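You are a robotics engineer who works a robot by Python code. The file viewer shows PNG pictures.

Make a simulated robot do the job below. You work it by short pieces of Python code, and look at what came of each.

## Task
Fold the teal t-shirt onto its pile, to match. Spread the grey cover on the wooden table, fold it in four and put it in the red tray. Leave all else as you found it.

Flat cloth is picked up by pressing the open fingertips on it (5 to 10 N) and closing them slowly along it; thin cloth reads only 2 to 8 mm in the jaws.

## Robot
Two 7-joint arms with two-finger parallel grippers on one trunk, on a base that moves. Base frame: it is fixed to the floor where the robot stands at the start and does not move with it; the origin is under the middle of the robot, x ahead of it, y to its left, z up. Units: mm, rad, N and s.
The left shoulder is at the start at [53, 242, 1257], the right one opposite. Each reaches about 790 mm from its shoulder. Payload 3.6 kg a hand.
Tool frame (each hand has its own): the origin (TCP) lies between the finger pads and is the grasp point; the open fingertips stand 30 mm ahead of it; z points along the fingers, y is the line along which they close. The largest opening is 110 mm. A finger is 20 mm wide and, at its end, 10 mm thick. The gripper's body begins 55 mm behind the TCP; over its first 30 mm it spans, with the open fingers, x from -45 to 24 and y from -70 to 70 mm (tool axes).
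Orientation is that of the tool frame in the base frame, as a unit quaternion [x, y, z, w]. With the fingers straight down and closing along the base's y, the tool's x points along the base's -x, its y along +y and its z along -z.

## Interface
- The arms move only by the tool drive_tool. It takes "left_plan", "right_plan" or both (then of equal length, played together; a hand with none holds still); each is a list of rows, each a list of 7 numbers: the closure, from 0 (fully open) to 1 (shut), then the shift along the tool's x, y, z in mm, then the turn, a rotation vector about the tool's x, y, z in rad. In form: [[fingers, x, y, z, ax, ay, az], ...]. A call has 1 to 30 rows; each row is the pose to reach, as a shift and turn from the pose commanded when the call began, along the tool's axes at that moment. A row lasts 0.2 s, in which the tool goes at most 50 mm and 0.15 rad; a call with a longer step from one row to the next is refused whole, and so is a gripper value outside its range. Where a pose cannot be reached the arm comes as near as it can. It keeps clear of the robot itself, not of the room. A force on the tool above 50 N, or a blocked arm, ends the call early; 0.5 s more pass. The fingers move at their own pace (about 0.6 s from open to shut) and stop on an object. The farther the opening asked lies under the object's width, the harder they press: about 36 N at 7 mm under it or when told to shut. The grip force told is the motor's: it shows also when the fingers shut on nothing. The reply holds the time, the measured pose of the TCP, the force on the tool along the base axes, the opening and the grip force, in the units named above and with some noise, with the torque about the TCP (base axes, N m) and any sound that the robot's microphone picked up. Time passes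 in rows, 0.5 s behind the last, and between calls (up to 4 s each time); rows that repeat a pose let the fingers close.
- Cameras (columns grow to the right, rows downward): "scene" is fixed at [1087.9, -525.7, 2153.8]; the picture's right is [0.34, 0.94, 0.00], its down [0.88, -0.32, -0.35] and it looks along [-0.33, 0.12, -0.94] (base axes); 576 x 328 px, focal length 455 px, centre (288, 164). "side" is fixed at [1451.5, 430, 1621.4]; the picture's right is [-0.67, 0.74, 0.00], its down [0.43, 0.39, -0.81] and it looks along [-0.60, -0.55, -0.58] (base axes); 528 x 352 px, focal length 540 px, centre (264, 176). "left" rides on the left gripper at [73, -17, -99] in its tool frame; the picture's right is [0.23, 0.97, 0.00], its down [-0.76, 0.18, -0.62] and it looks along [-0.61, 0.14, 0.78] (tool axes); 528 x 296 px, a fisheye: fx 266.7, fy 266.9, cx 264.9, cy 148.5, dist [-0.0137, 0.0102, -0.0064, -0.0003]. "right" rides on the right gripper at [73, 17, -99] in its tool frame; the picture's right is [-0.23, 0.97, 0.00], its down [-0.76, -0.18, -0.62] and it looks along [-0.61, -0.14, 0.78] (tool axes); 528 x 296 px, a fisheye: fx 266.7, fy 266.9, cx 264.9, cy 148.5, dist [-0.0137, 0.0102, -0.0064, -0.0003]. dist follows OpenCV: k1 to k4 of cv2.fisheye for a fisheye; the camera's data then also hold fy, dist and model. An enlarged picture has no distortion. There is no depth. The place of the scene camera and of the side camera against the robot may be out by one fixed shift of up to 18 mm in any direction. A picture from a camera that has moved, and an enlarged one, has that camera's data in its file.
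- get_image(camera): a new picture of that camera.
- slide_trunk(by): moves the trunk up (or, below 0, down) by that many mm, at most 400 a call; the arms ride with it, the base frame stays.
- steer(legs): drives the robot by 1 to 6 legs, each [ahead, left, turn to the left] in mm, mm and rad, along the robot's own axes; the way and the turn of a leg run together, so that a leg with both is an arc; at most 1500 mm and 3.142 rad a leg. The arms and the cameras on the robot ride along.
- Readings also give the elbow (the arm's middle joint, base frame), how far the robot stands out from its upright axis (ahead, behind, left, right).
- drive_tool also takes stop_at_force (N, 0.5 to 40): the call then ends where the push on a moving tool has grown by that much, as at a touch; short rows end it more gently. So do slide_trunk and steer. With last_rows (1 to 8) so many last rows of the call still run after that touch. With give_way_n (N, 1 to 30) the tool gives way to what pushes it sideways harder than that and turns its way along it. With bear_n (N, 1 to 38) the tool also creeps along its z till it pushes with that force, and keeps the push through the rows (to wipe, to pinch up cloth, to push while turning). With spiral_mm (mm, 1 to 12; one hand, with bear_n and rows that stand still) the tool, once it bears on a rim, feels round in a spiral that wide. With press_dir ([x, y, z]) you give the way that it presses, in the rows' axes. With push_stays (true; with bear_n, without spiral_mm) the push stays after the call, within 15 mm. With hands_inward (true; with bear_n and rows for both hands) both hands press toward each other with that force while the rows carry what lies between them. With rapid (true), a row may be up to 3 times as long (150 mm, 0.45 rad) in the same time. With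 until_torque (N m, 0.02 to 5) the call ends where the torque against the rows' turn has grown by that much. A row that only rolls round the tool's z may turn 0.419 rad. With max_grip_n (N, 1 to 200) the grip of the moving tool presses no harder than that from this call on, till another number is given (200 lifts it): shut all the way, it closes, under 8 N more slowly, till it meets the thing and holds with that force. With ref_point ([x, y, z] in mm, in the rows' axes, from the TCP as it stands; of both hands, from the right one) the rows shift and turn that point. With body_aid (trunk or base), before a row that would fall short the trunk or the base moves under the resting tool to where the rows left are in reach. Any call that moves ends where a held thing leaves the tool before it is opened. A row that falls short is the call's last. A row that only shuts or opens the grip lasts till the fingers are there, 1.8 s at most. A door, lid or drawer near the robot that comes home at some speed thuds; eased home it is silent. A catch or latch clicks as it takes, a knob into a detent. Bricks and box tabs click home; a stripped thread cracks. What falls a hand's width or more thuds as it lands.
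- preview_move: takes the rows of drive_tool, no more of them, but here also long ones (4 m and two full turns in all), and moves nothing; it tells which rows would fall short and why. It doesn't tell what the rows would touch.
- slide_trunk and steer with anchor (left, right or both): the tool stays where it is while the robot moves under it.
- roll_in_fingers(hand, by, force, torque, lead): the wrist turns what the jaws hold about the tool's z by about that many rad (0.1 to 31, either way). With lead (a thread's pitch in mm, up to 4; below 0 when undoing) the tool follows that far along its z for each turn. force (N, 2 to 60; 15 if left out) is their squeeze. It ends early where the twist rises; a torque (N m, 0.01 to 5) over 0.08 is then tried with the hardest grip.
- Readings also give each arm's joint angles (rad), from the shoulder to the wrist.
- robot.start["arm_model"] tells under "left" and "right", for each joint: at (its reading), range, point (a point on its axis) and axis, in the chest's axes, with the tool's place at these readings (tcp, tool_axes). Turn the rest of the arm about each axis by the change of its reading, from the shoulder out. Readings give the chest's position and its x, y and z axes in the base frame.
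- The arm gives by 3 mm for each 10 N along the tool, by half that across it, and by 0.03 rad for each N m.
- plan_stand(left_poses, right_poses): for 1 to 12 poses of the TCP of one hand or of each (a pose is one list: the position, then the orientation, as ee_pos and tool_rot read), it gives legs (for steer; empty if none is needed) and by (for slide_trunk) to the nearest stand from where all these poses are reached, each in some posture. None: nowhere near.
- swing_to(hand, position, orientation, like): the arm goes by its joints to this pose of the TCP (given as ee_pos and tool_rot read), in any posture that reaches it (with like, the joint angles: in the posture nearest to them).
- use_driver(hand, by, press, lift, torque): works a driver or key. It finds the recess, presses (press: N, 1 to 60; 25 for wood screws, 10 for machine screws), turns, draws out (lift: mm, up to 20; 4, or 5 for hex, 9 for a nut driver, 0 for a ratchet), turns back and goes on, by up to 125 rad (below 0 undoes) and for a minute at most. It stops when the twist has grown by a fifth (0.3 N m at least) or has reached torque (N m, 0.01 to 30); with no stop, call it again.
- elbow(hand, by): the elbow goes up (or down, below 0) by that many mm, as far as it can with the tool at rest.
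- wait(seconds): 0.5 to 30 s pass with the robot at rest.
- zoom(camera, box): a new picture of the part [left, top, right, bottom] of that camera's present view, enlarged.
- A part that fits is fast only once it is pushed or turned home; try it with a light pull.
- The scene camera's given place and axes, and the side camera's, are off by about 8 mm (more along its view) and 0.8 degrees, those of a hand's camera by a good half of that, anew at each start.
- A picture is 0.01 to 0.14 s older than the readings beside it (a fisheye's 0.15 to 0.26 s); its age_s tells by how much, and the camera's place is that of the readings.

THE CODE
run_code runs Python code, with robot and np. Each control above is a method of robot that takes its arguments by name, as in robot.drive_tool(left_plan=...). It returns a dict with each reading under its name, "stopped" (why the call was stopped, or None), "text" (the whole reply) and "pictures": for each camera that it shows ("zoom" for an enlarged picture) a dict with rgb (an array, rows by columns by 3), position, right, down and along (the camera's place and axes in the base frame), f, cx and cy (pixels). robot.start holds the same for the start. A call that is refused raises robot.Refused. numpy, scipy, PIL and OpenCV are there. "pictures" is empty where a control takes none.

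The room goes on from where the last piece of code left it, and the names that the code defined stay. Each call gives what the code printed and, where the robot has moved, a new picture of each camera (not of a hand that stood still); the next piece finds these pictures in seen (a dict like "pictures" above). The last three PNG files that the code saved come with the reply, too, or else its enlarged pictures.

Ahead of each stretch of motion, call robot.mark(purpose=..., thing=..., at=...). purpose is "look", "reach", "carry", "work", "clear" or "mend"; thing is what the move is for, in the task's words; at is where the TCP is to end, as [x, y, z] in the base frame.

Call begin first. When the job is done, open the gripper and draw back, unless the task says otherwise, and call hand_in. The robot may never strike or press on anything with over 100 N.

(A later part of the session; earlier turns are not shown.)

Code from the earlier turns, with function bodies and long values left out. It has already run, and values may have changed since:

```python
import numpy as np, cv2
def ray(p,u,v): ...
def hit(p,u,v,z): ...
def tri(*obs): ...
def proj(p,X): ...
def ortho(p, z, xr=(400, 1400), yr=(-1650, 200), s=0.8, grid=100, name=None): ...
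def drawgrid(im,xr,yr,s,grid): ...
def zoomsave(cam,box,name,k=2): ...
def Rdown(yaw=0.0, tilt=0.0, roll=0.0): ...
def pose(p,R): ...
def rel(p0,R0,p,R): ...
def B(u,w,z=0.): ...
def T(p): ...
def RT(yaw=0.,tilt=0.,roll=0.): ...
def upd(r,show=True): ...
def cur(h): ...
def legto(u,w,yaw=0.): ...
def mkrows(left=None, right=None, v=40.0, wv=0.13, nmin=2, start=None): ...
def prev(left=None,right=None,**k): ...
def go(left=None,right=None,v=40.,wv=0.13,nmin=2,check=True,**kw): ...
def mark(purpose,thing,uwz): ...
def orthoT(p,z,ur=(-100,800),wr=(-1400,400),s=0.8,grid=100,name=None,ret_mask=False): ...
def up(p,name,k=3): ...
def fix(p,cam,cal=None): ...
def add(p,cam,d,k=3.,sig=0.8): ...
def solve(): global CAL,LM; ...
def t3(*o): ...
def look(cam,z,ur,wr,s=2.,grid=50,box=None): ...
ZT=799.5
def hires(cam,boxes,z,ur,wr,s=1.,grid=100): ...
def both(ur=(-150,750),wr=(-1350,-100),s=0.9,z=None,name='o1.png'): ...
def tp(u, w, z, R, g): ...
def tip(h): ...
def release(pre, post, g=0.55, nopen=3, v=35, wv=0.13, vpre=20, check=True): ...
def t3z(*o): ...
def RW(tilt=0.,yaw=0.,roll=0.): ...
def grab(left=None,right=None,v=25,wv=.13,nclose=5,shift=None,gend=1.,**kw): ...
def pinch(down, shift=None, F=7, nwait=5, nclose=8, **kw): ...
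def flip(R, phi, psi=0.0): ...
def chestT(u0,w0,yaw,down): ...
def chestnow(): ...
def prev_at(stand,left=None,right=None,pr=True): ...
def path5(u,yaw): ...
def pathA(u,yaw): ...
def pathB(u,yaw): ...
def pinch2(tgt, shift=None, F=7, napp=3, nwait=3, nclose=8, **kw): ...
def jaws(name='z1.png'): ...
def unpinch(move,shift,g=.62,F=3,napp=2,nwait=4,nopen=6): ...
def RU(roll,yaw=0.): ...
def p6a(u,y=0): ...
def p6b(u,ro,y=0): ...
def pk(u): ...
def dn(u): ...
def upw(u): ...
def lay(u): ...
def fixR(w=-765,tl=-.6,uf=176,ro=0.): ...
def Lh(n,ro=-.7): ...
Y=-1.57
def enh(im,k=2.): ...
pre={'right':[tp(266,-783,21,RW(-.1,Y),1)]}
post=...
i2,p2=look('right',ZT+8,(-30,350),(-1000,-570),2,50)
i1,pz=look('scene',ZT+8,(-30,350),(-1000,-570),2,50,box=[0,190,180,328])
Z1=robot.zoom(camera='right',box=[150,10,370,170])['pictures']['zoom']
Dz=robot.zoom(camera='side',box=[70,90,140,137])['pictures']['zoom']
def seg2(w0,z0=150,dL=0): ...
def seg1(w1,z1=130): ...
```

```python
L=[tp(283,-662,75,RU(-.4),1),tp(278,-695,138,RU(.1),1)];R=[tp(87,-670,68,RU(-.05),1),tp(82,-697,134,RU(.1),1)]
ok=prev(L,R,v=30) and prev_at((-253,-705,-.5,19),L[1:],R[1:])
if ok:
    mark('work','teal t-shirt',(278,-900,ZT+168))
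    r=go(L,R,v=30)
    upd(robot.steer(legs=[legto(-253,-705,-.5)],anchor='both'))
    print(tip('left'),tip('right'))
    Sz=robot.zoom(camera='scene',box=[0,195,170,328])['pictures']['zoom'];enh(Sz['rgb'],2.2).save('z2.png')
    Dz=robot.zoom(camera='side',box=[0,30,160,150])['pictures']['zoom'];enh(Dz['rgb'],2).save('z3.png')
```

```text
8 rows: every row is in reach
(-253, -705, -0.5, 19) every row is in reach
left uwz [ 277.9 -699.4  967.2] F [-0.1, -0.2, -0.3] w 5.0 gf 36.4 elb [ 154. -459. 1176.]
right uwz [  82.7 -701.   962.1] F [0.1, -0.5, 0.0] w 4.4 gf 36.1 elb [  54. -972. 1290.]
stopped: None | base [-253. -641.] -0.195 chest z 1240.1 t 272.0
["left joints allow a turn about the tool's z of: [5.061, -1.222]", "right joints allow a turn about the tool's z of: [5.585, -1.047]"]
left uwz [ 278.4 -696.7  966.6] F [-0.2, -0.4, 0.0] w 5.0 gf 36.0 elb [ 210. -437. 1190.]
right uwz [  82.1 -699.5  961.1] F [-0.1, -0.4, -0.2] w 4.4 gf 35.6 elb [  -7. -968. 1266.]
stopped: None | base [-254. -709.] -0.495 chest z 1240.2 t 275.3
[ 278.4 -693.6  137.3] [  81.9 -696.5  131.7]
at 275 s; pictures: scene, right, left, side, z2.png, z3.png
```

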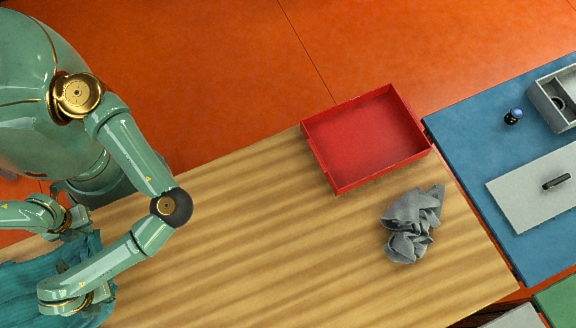

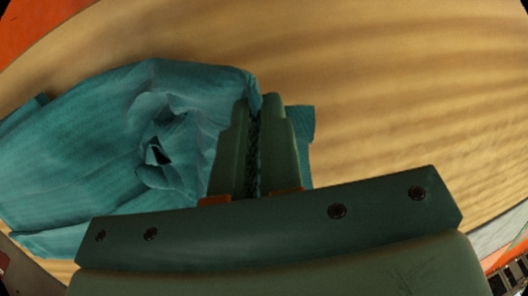

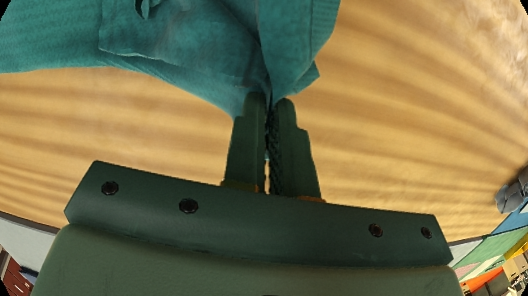

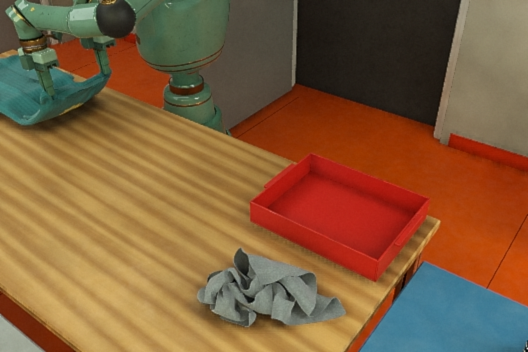

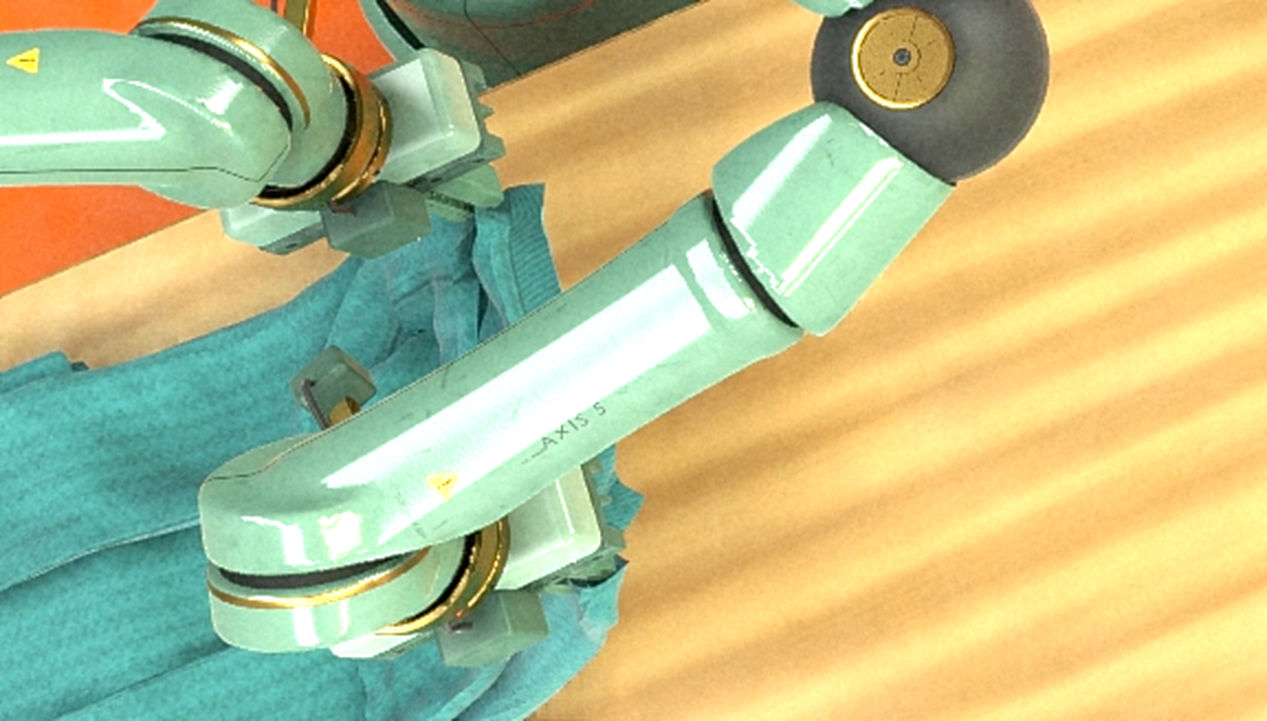

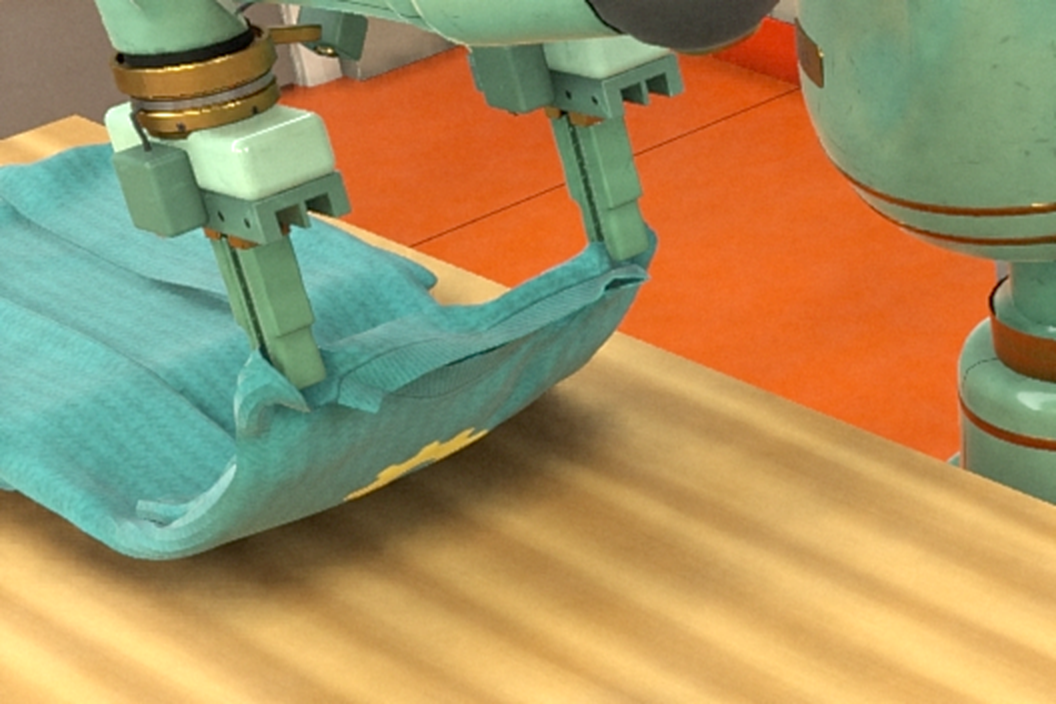

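```python
mark('work','teal t-shirt',(278,-925,ZT+168))
r=upd(robot.steer(legs=[legto(-254,-935,-.495)]))
print(tip('left'),tip('right'))
Sz=robot.zoom(camera='scene',box=[0,195,170,328])['pictures']['zoom'];enh(Sz['rgb'],1.6).save('z2.png')
Dz=robot.zoom(camera='side',box=[0,30,130,140])['pictures']['zoom'];enh(Dz['rgb'],2).save('z3.png')
pl=robot.get_image(camera='left')['pictures']['left'];pr_=robot.get_image(camera='right')['pictures']['right']
enh(np.vstack([pl['rgb'],pr_['rgb']]),2).save('z1.png')
```

```text
left uwz [ 278.  -925.3  966.8] F [-0.4, -0.5, -0.1] w 5.0 gf 36.0 elb [ 209. -665. 1190.]
right uwz [  82.3 -928.2  961.4] F [0.1, 0.0, -0.1] w 4.4 gf 36.1 elb [   -7. -1197.  1266.]
stopped: None | base [-252. -936.] -0.499 chest z 1240.2 t 277.6
[ 278.1 -922.2  137.5] [  82.1 -925.2  132.1]
at 279 s; pictures: scene, right, left, side, z2.png, z3.png, z1.png
```

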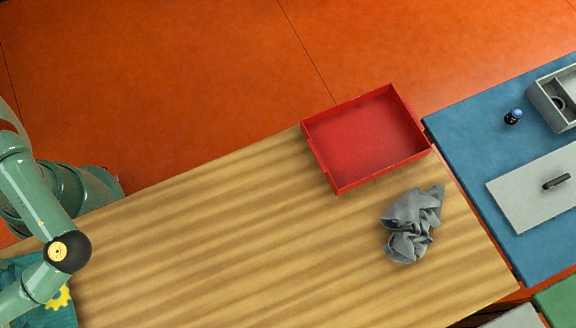

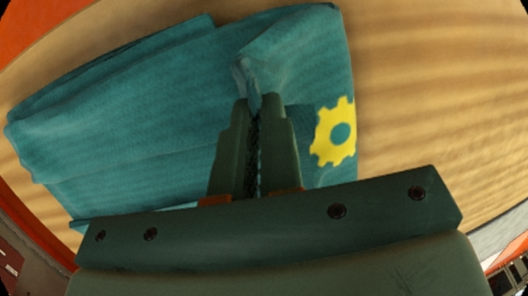

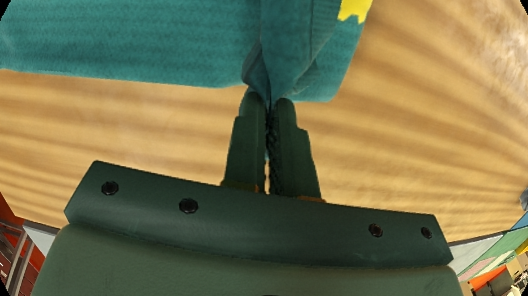

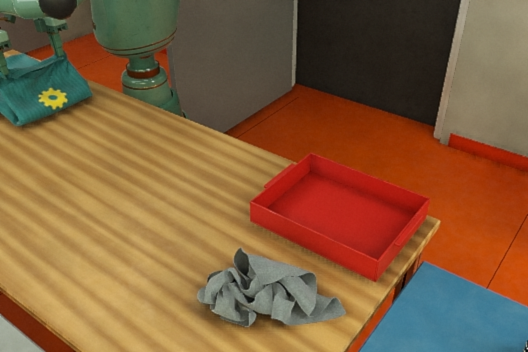

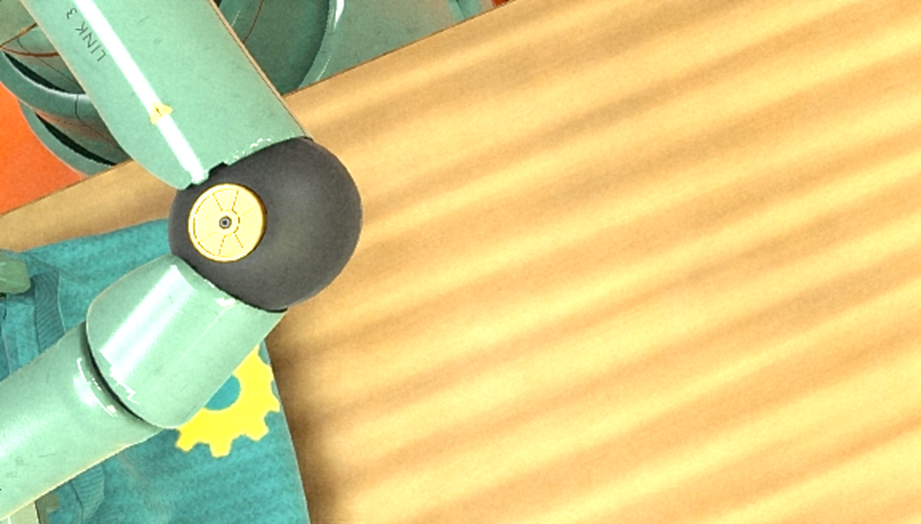

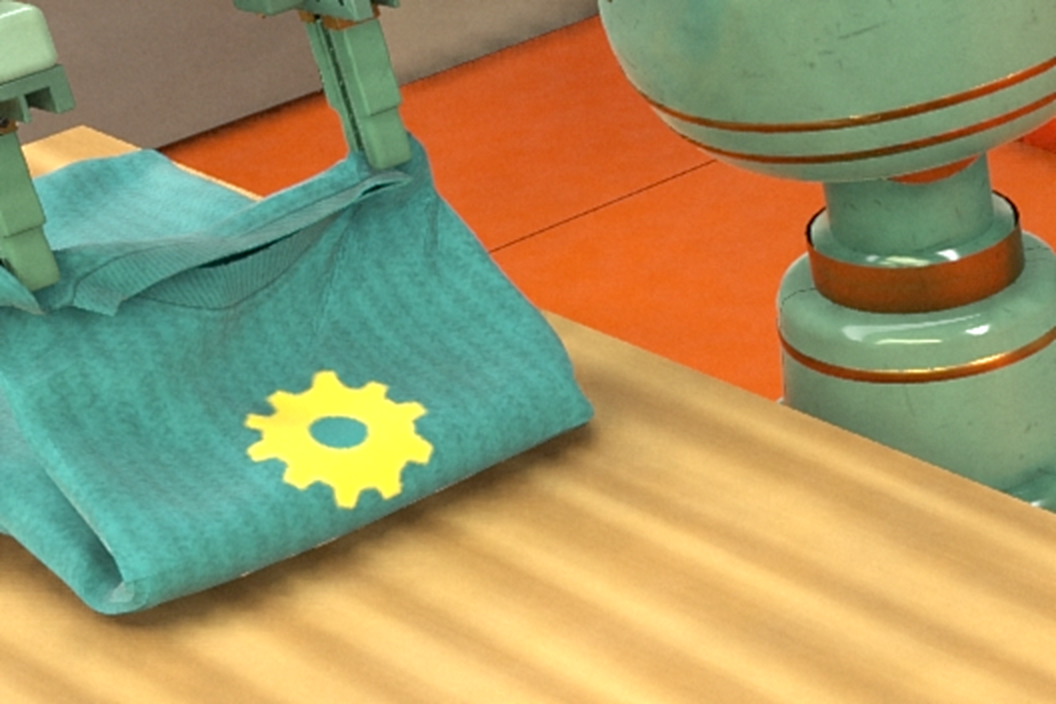

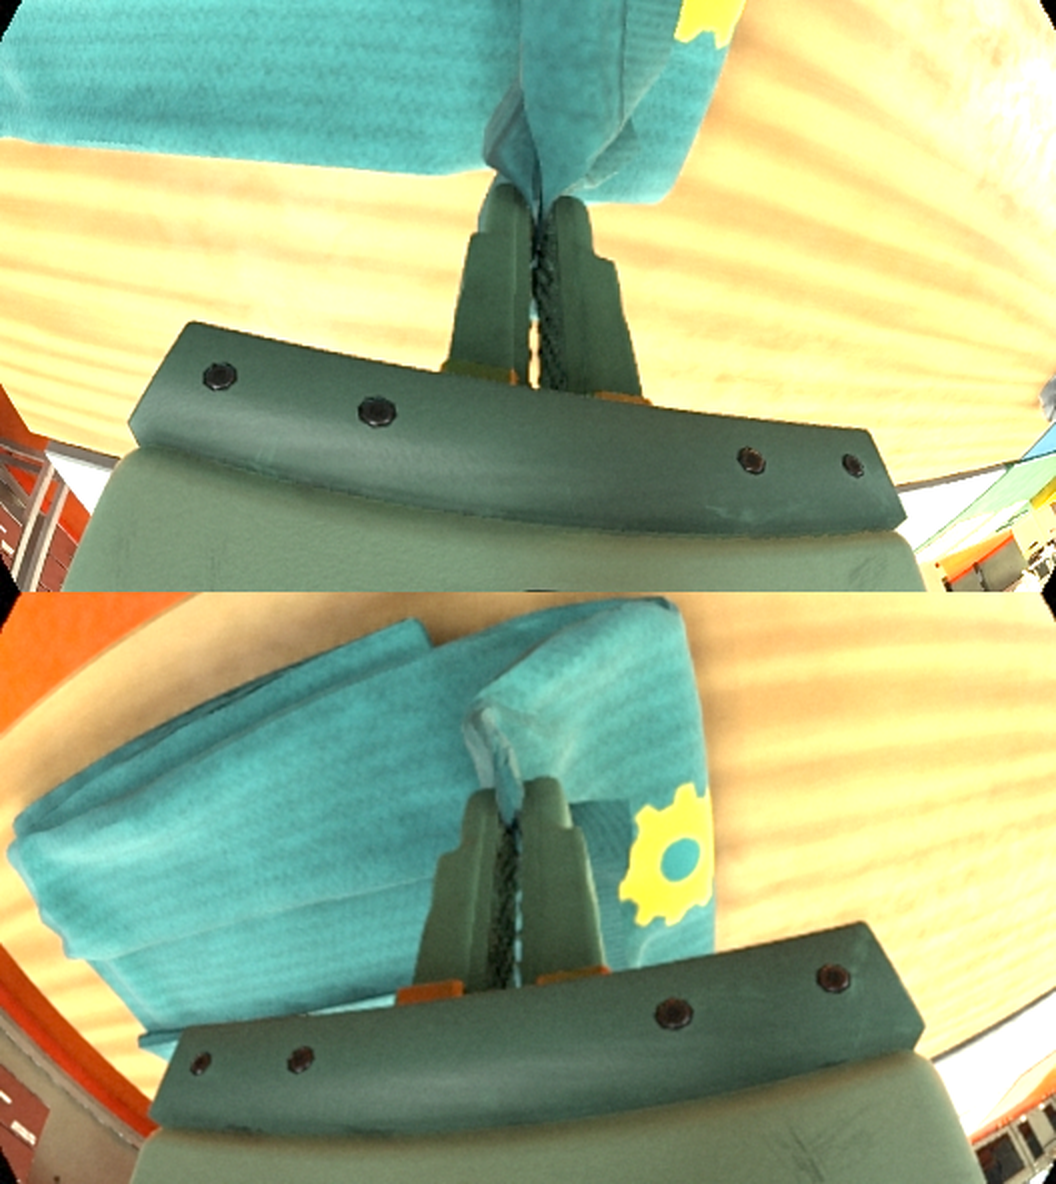

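```python
mark('work','teal t-shirt',(278,-1110,ZT+168))
r=upd(robot.steer(legs=[legto(-253,-1121,-.497)]))
print(tip('left'),tip('right'))
Dz=robot.zoom(camera='side',box=[0,30,130,140])['pictures']['zoom'];enh(Dz['rgb'],2).save('z3.png')
pl=robot.get_image(camera='left')['pictures']['left'];pr_=robot.get_image(camera='right')['pictures']['right']
enh(np.vstack([pl['rgb'],pr_['rgb']]),2).save('z1.png')
i1,pz=look('scene',ZT+25,(-30,350),(-1060,-800),2,20,box=[0,230,110,328]);enh(i1,1).save('o1.png')
```

```text
left uwz [  280.3 -1103.9   966.7] F [-0.8, 0.2, -0.2] w 5.0 gf 35.4 elb [ 210. -846. 1190.]
right uwz [   84.  -1107.4   961.5] F [-0.1, 0.5, -0.5] w 4.4 gf 35.8 elb [   -3. -1378.  1266.]
stopped: None | base [ -252. -1114.] -0.493 chest z 1240.3 t 281.4
[  280.2 -1100.8   137.4] [   83.8 -1104.5   132.1]
at 282 s; pictures: scene, right, left, side, z3.png, z1.png, o1.png
```

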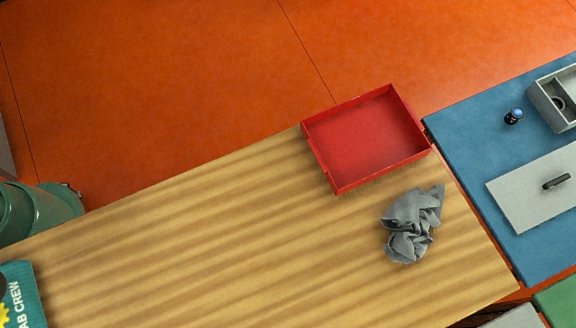

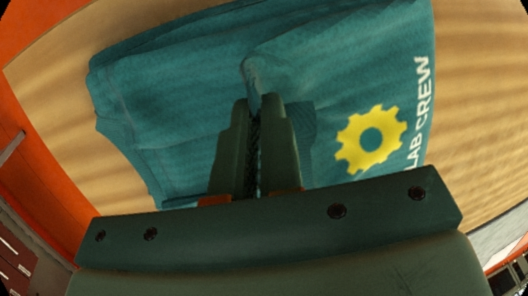

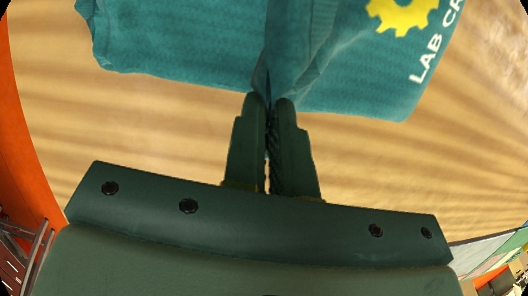

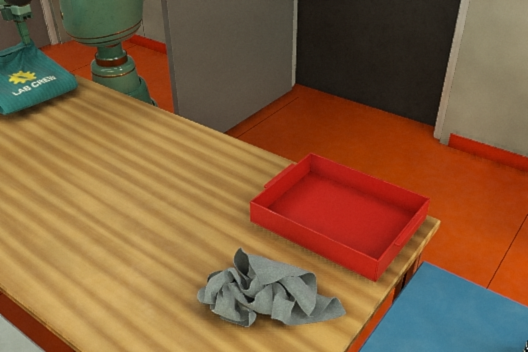

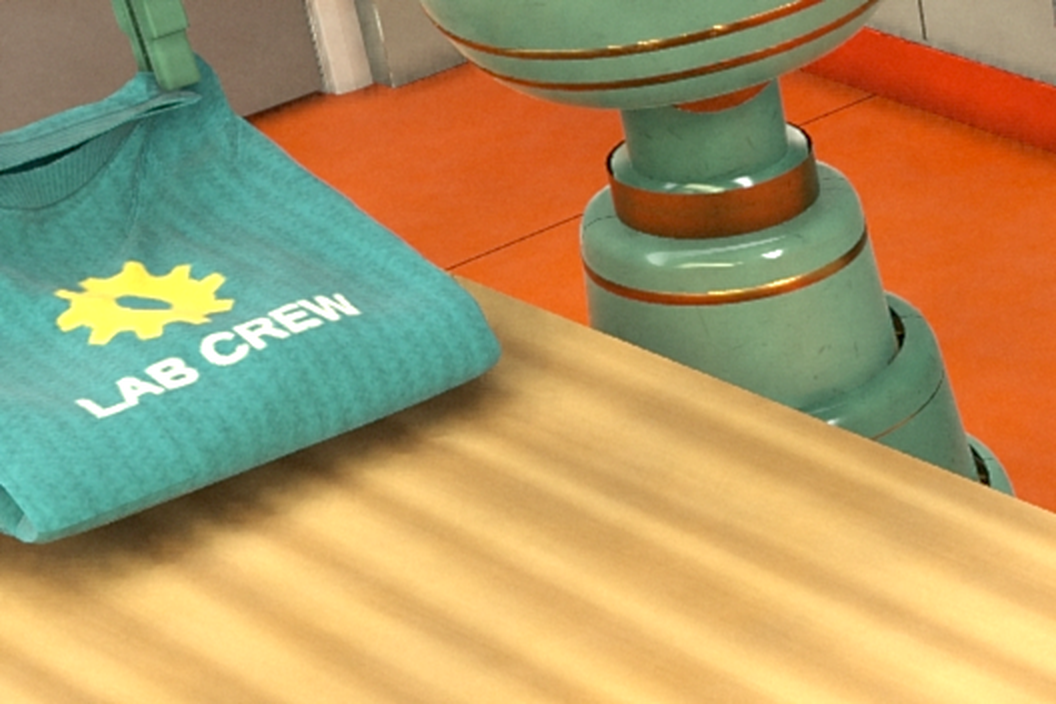

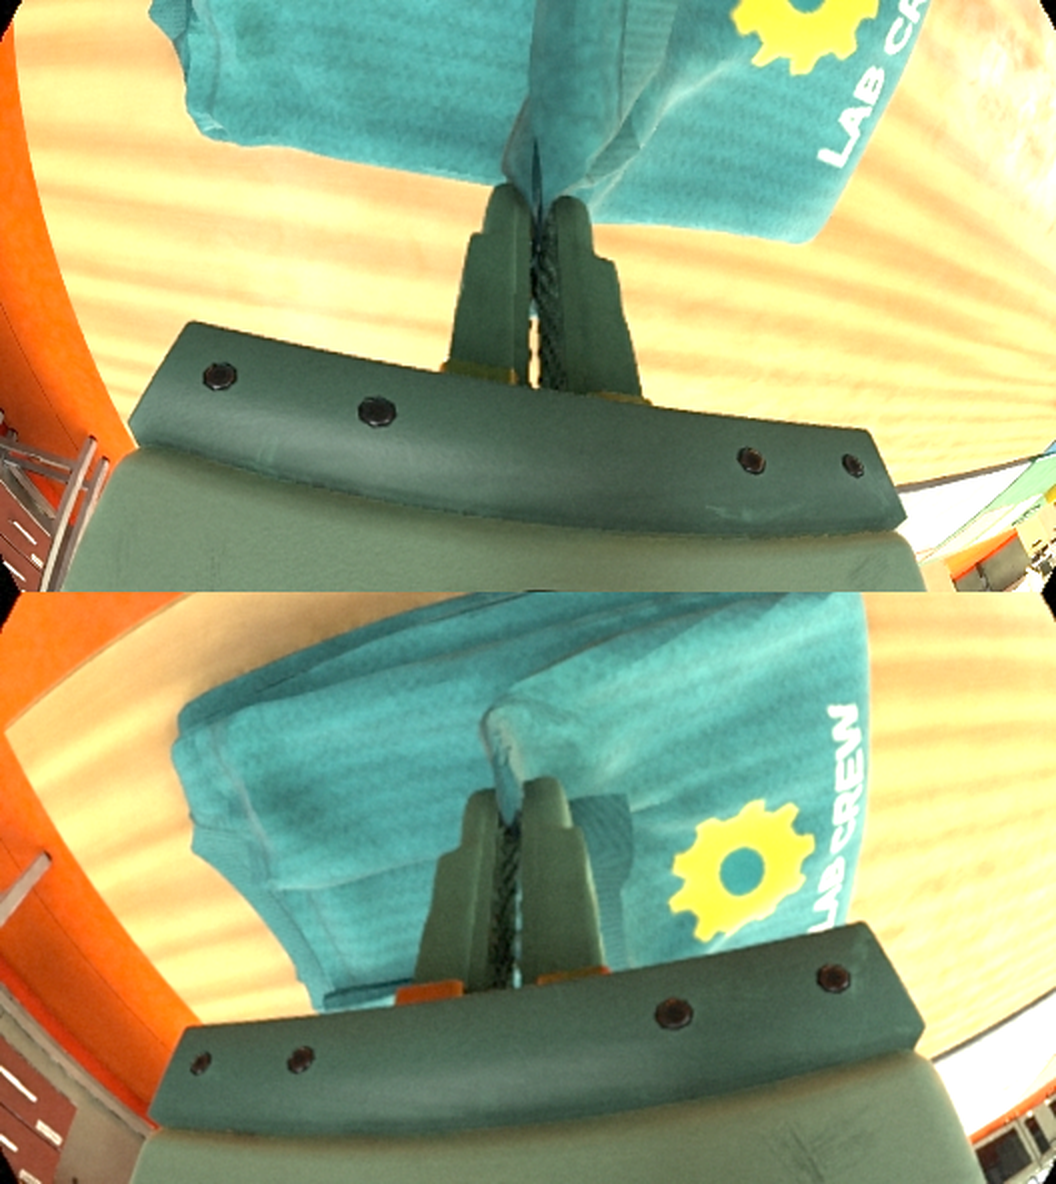

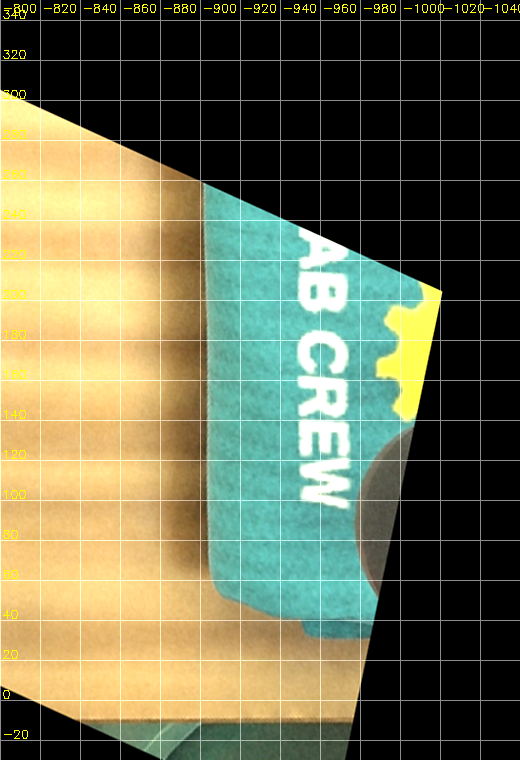

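```python
L=[tp(278,-1160,108,RU(.5),1),tp(277,-1208,70,RU(.78),1)];R=[tp(82,-1157,106,RU(.5),1),tp(81,-1200,70,RU(.78),1)]
if prev(L,R,v=28):
    mark('work','teal t-shirt',(277,-1229,ZT+91))
    r=go(L,R,v=28)
    print(tip('left'),tip('right'))
    Dz=robot.zoom(camera='side',box=[0,30,110,120])['pictures']['zoom'];enh(Dz['rgb'],2).save('z3.png')
    pl=robot.get_image(camera='left')['pictures']['left'];pr_=robot.get_image(camera='right')['pictures']['right']
    enh(np.vstack([pl['rgb'],pr_['rgb']]),2).save('z1.png')
    i1,pz=look('scene',ZT+50,(-30,350),(-1060,-860),2,20,box=[0,230,110,328])
    i2=orthoT(fix(pl,'left'),ZT+50,(-30,350),(-1320,-860),2,20);i3=orthoT(fix(pr_,'right'),ZT+50,(-30,350),(-1320,-860),2,20)
    enh(np.hstack([i1,np.vstack([i2[:330],i3[330:]])]),1).save('o1.png')
```

```text
7 rows: every row is in reach
left uwz [  276.8 -1229.1   891.1] F [-0.2, 0.3, 0.2] w 4.8 gf 35.8 elb [  101. -1155.  1128.]
right uwz [   81.1 -1222.    890.7] F [-0.4, 0.6, 0.8] w 4.4 gf 36.3 elb [ -100. -1557.  1127.]
stopped: None | base [ -252. -1114.] -0.493 chest z 1239.5 t 283.7
["left joints allow a turn about the tool's z of: [0.0, 0.0]", "right joints allow a turn about the tool's z of: [6.283, -0.175]"]
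[  276.9 -1208.1    70.2] [   81.2 -1200.9    69.9]
at 284 s; pictures: scene, right, left, side, z3.png, z1.png, o1.png
```

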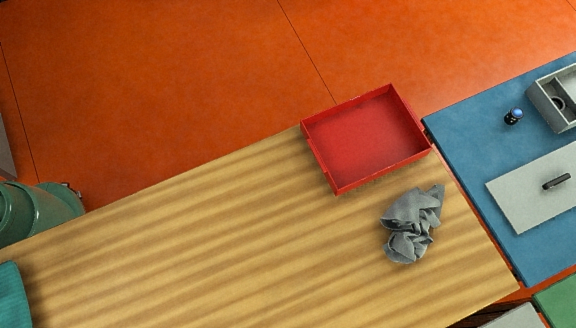

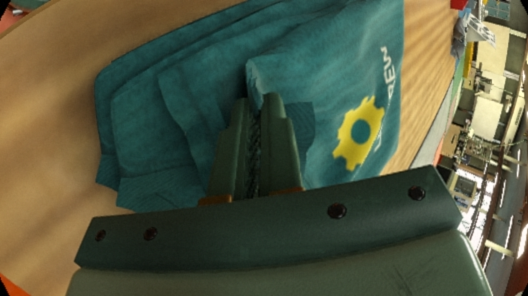

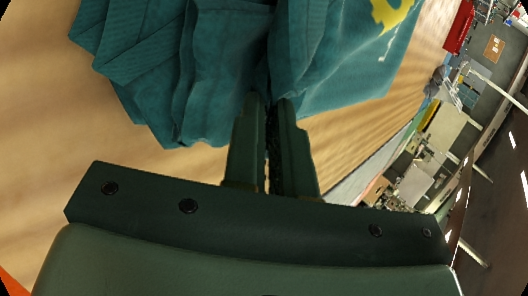

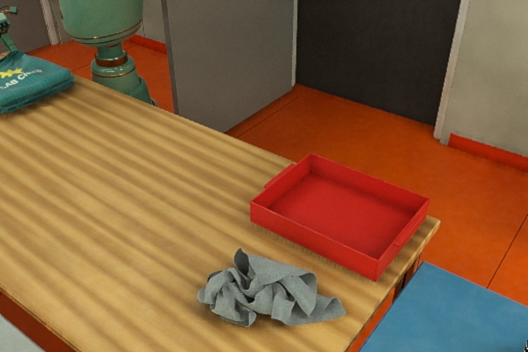

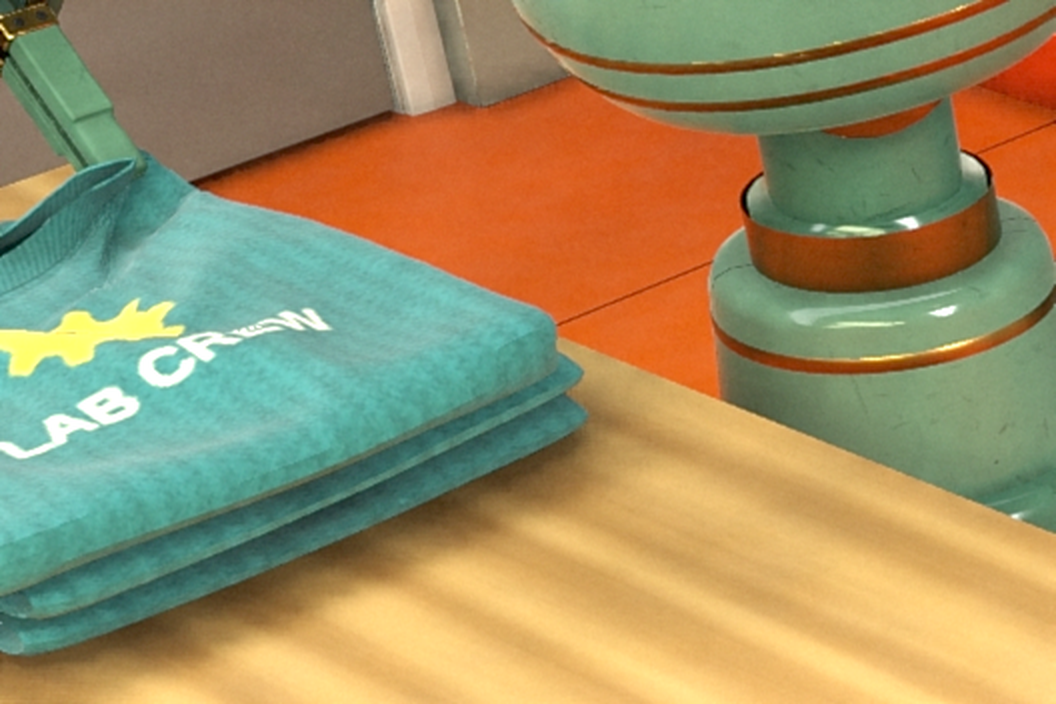

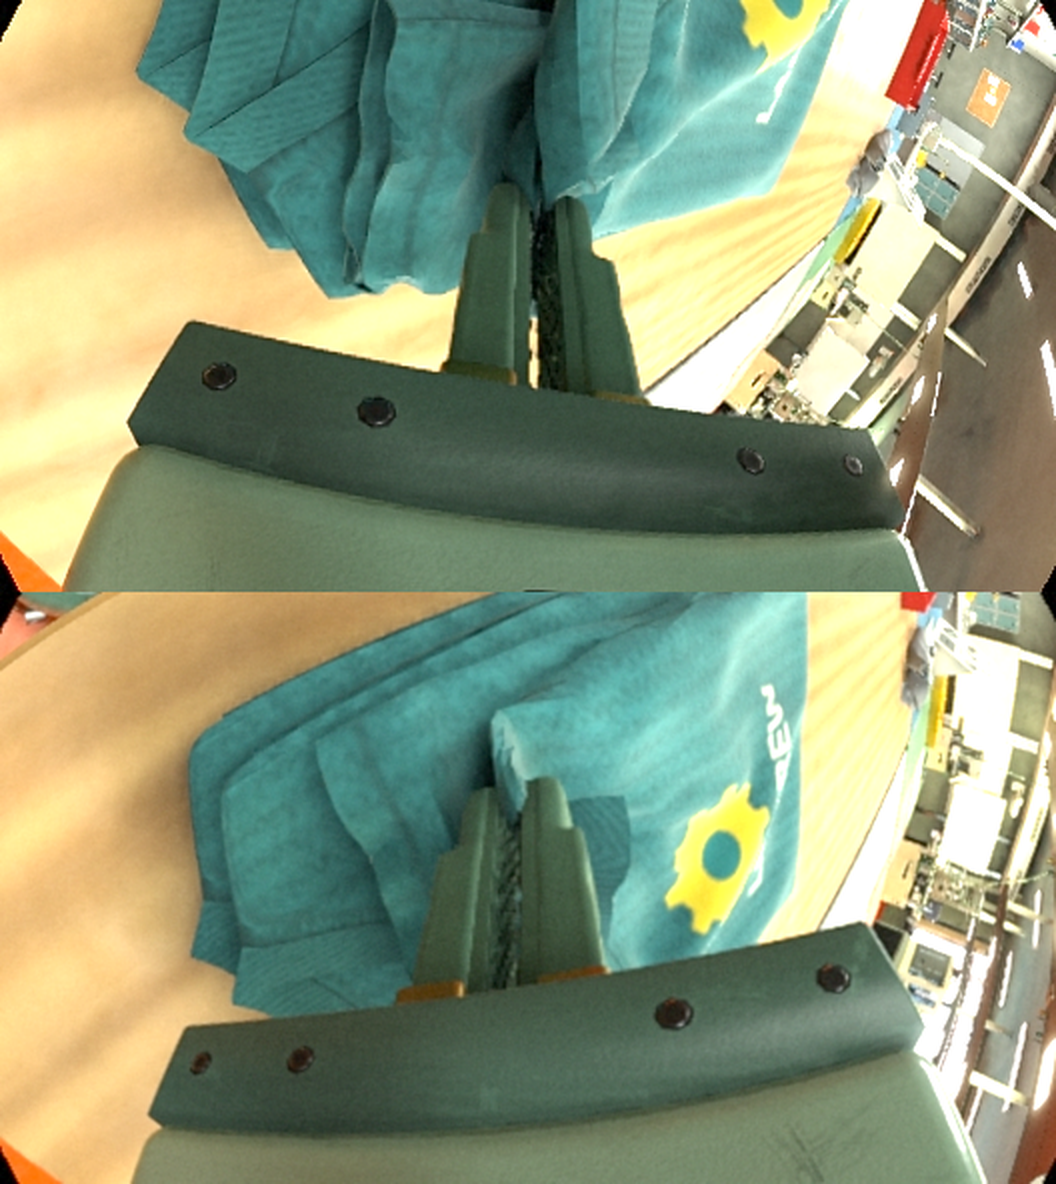

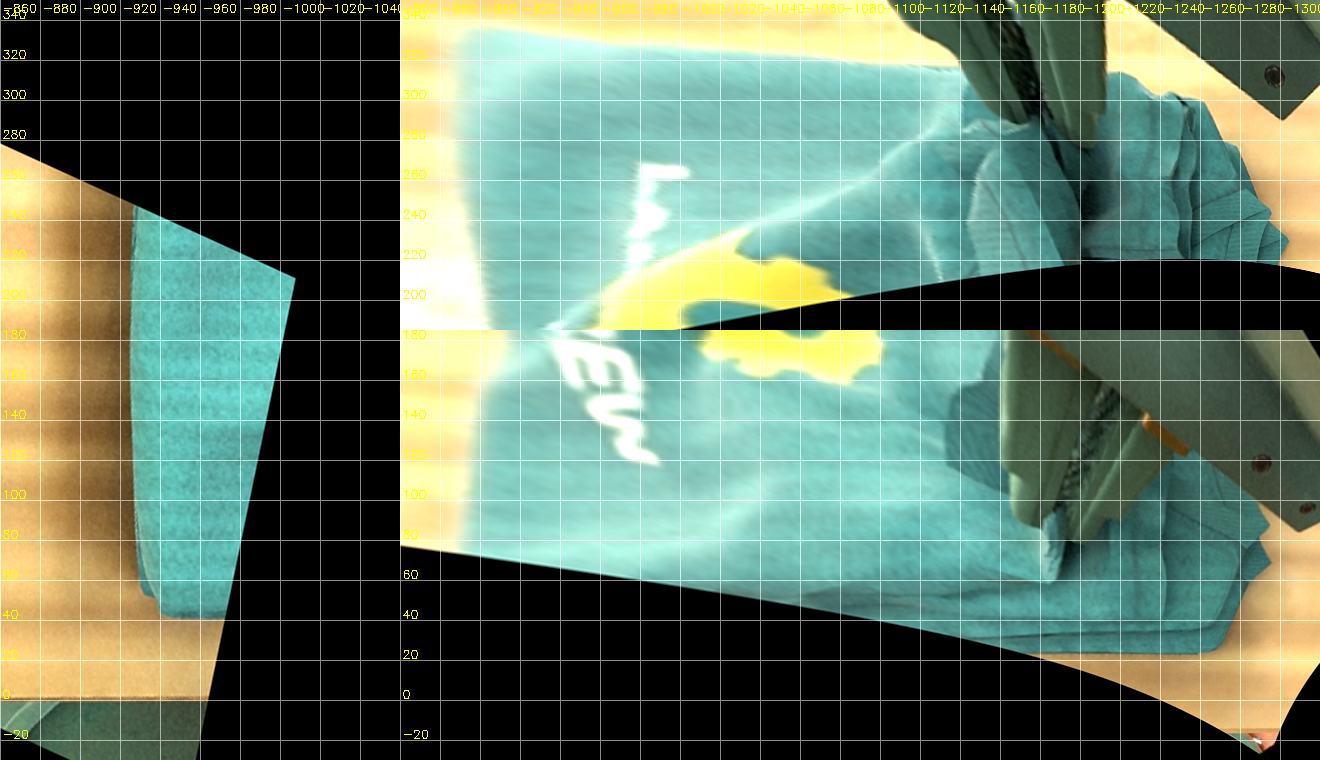

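```python
pre={'left':[tp(277,-1213,67,RU(.78),1)],'right':[tp(81,-1205,67,RU(.78),1)]}
post={'left':[tp(279,-1245,100,RU(.7),.7),tp(290,-1215,165,RU(.35),.6),tp(300,-1060,215,RU(0),.6)],
      'right':[tp(81,-1238,100,RU(.7),.7),tp(95,-1215,160,RU(.35,-.5),.5),tp(150,-1185,165,RU(0,-1.3),.3)]}
mark('clear','teal t-shirt',(150,-1185,ZT+195))
try:
    r=release(pre,post,g=.75,nopen=3,v=35)
except Exception as e: print(e)
print(tip('left'),tip('right'))
Dz=robot.zoom(camera='side',box=[0,30,110,120])['pictures']['zoom'];enh(Dz['rgb'],2).save('z3.png')
pl=robot.get_image(camera='left')['pictures']['left'];pr_=robot.get_image(camera='right')['pictures']['right']
enh(np.vstack([pl['rgb'],pr_['rgb']]),2).save('z1.png')
i2=orthoT(fix(pl,'left'),ZT+55,(-30,350),(-1340,-900),2,50);i3=orthoT(fix(pr_,'right'),ZT+55,(-30,350),(-1340,-900),2,50)
enh(np.hstack([i2,i3]),1).save('o1.png')
```

```text
left hand would fall short: row 1, 2, 3, 4, 5, 6, 7 (row 1: the arm is stretched; short by 4.0 mm and 0.0 rad; another posture of the arm reaches the last pose; with body_aid the robot looks for a place from which the rows are in reach)
[  276.9 -1208.1    70.2] [   81.2 -1200.9    69.9]
at 284 s; pictures: scene, side, z3.png, z1.png, o1.png
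```

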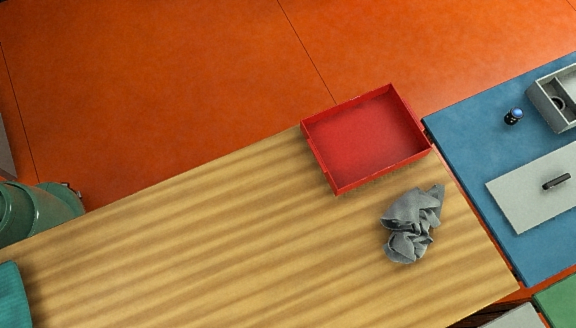

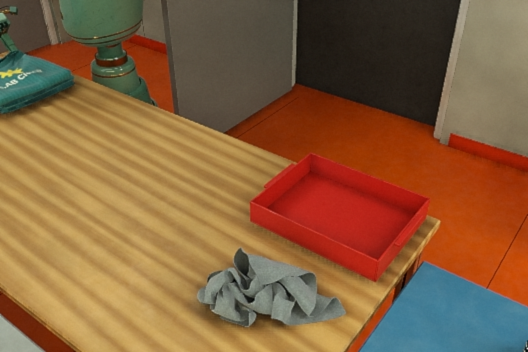

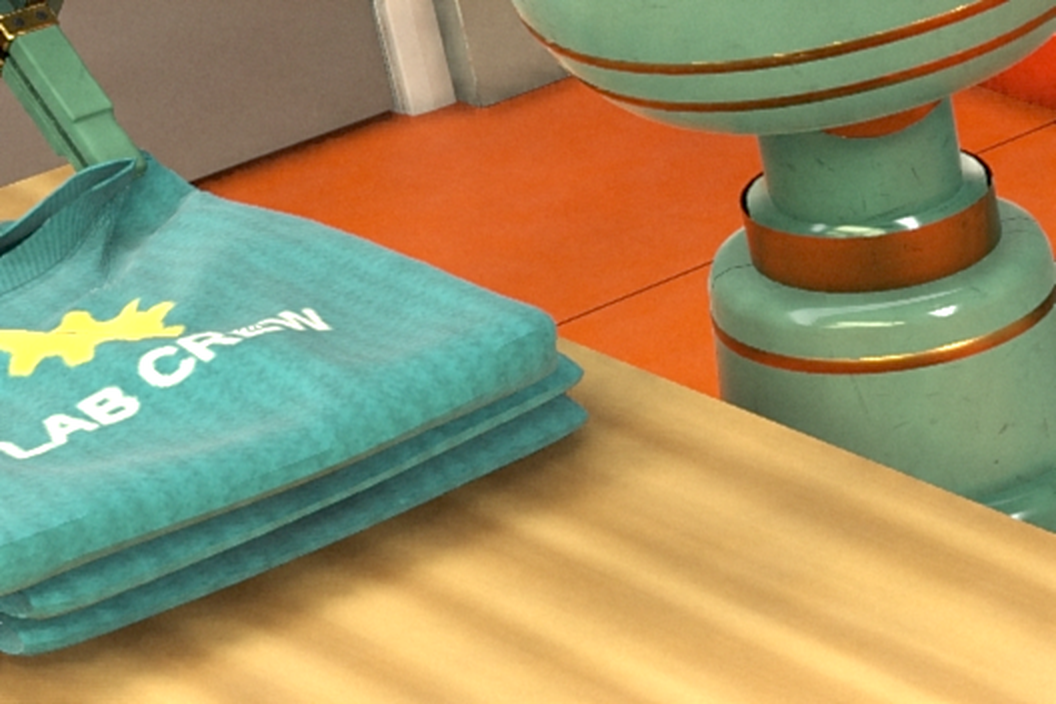

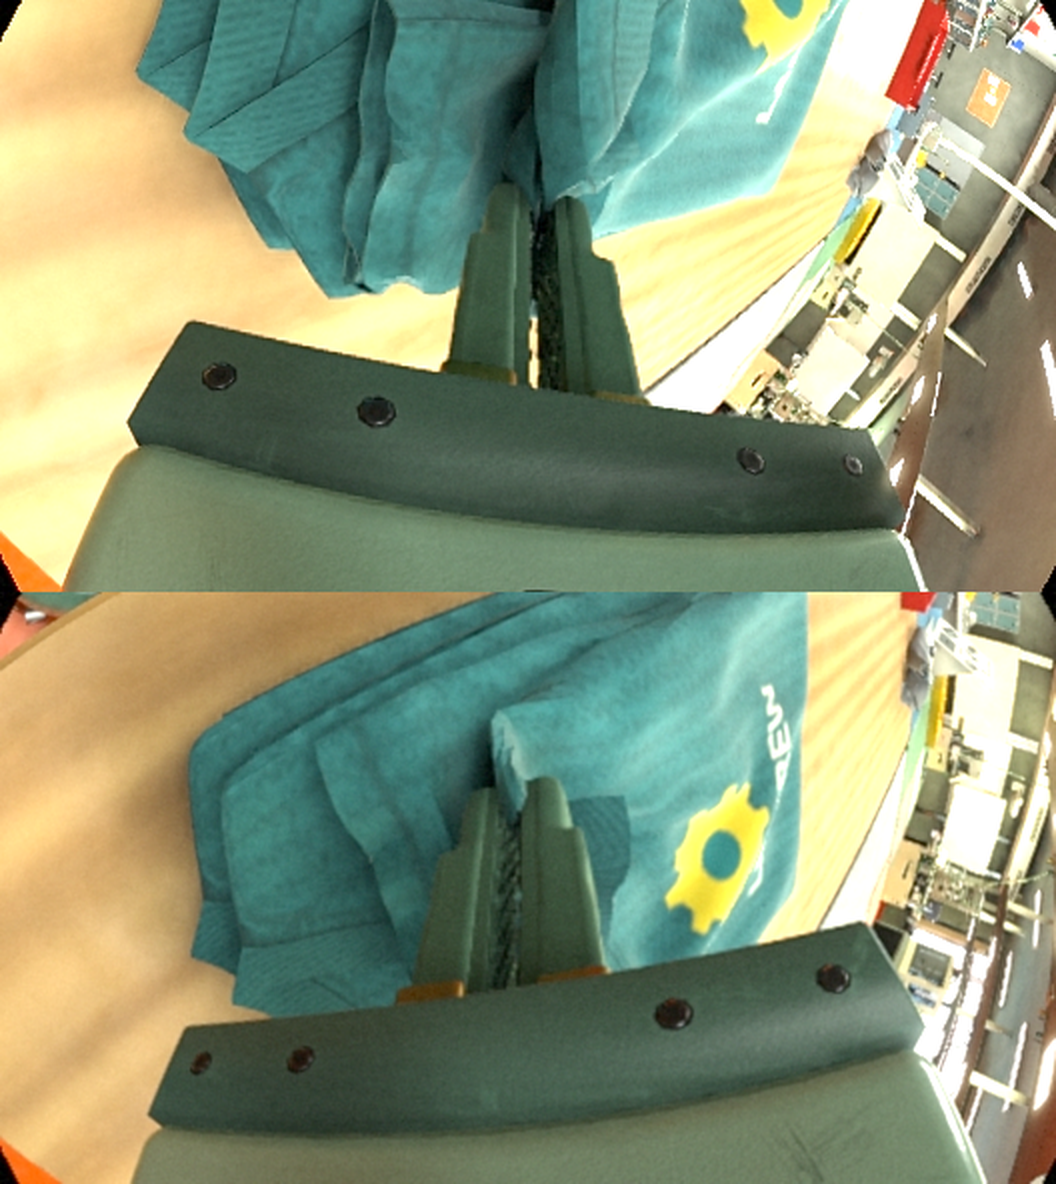

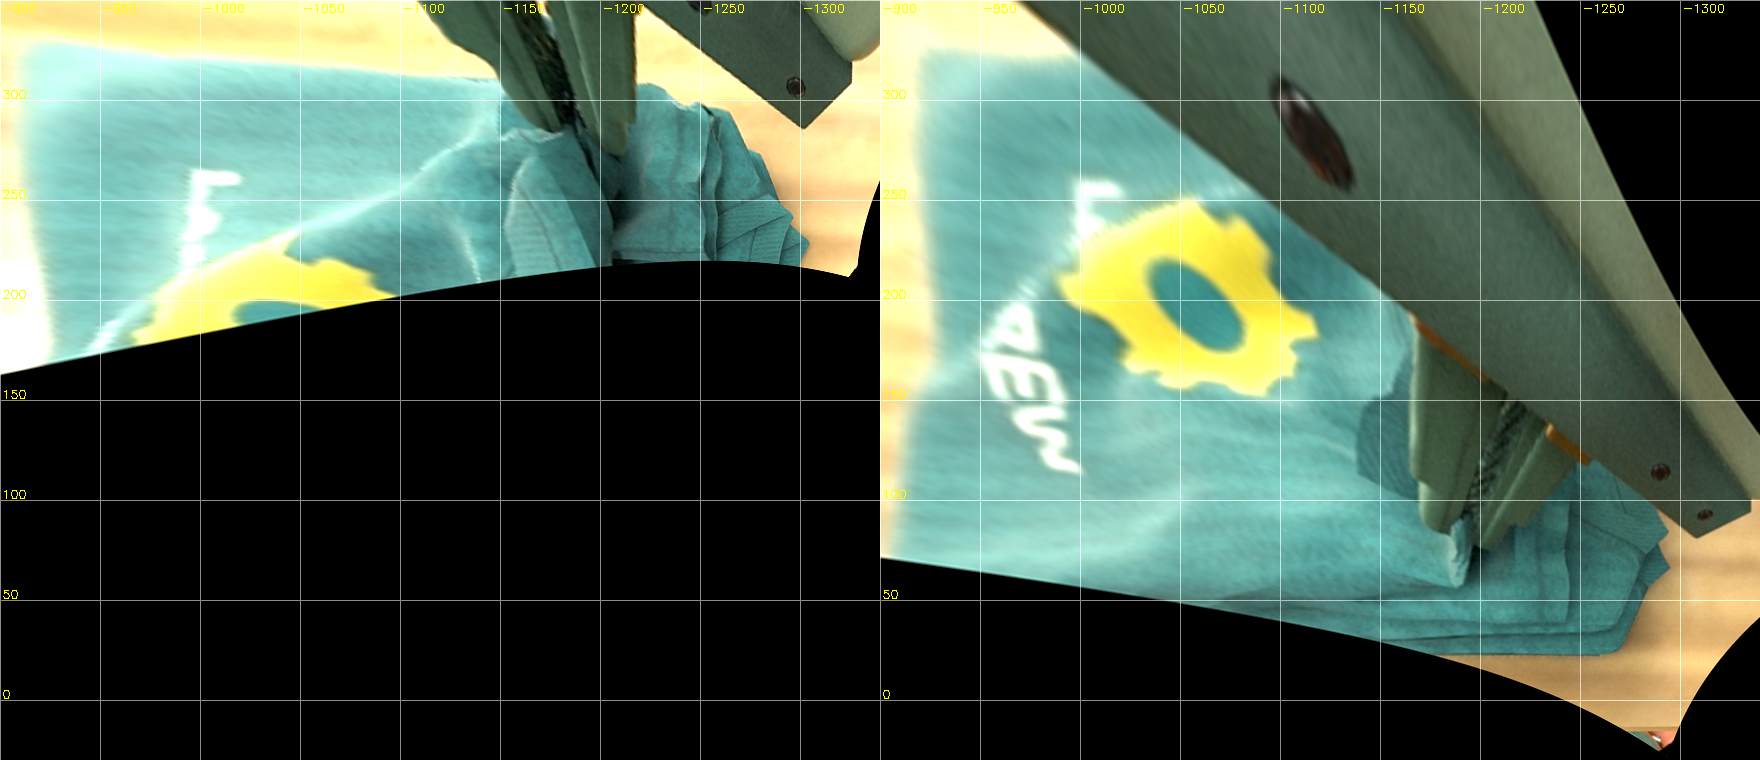

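```python
pre={'left':[tp(277,-1212,67,RU(.72),1)],'right':[tp(81,-1205,67,RU(.78),1)]}
post={'left':[tp(277,-1236,102,RU(.58),.7),tp(290,-1200,165,RU(.3),.6),tp(300,-1040,215,RU(0),.6)],
      'right':[tp(81,-1238,100,RU(.7),.7),tp(95,-1215,160,RU(.35,-.5),.5),tp(150,-1185,165,RU(0,-1.3),.3)]}
mark('clear','teal t-shirt',(150,-1185,ZT+195))
r=release(pre,post,g=.75,nopen=3,v=35)
print(tip('left'),tip('right'))
Dz=robot.zoom(camera='side',box=[0,30,110,120])['pictures']['zoom'];enh(Dz['rgb'],2).save('z3.png')
pl=robot.get_image(camera='left')['pictures']['left'];pr_=robot.get_image(camera='right')['pictures']['right']
enh(np.vstack([pl['rgb'],pr_['rgb']]),2).save('z1.png')
i2=orthoT(fix(pl,'left'),ZT+55,(-30,350),(-1340,-900),2,50);i3=orthoT(fix(pr_,'right'),ZT+55,(-30,350),(-1340,-900),2,50)
enh(np.hstack([i2,i3]),1).save('o1.png')
```

```text
left uwz [  299.5 -1041.3  1044.5] F [-0.3, -0.4, 0.1] w 43.0 gf 0.1 elb [ 185. -776. 1224.]
right uwz [  150.1 -1185.5   994.6] F [-0.3, -0.3, -0.1] w 77.1 gf 0.1 elb [   -9. -1405.  1286.]
stopped: None | base [ -252. -1114.] -0.493 chest z 1240.2 t 289.0
["left joints allow a turn about the tool's z of: [5.411, -1.222]", "right joints allow a turn about the tool's z of: [4.189, -1.745]"]
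[  299.4 -1041.2   215. ] [  150.  -1185.5   165.1]
at 289 s; pictures: scene, right, left, side, z3.png, z1.png, o1.png
```

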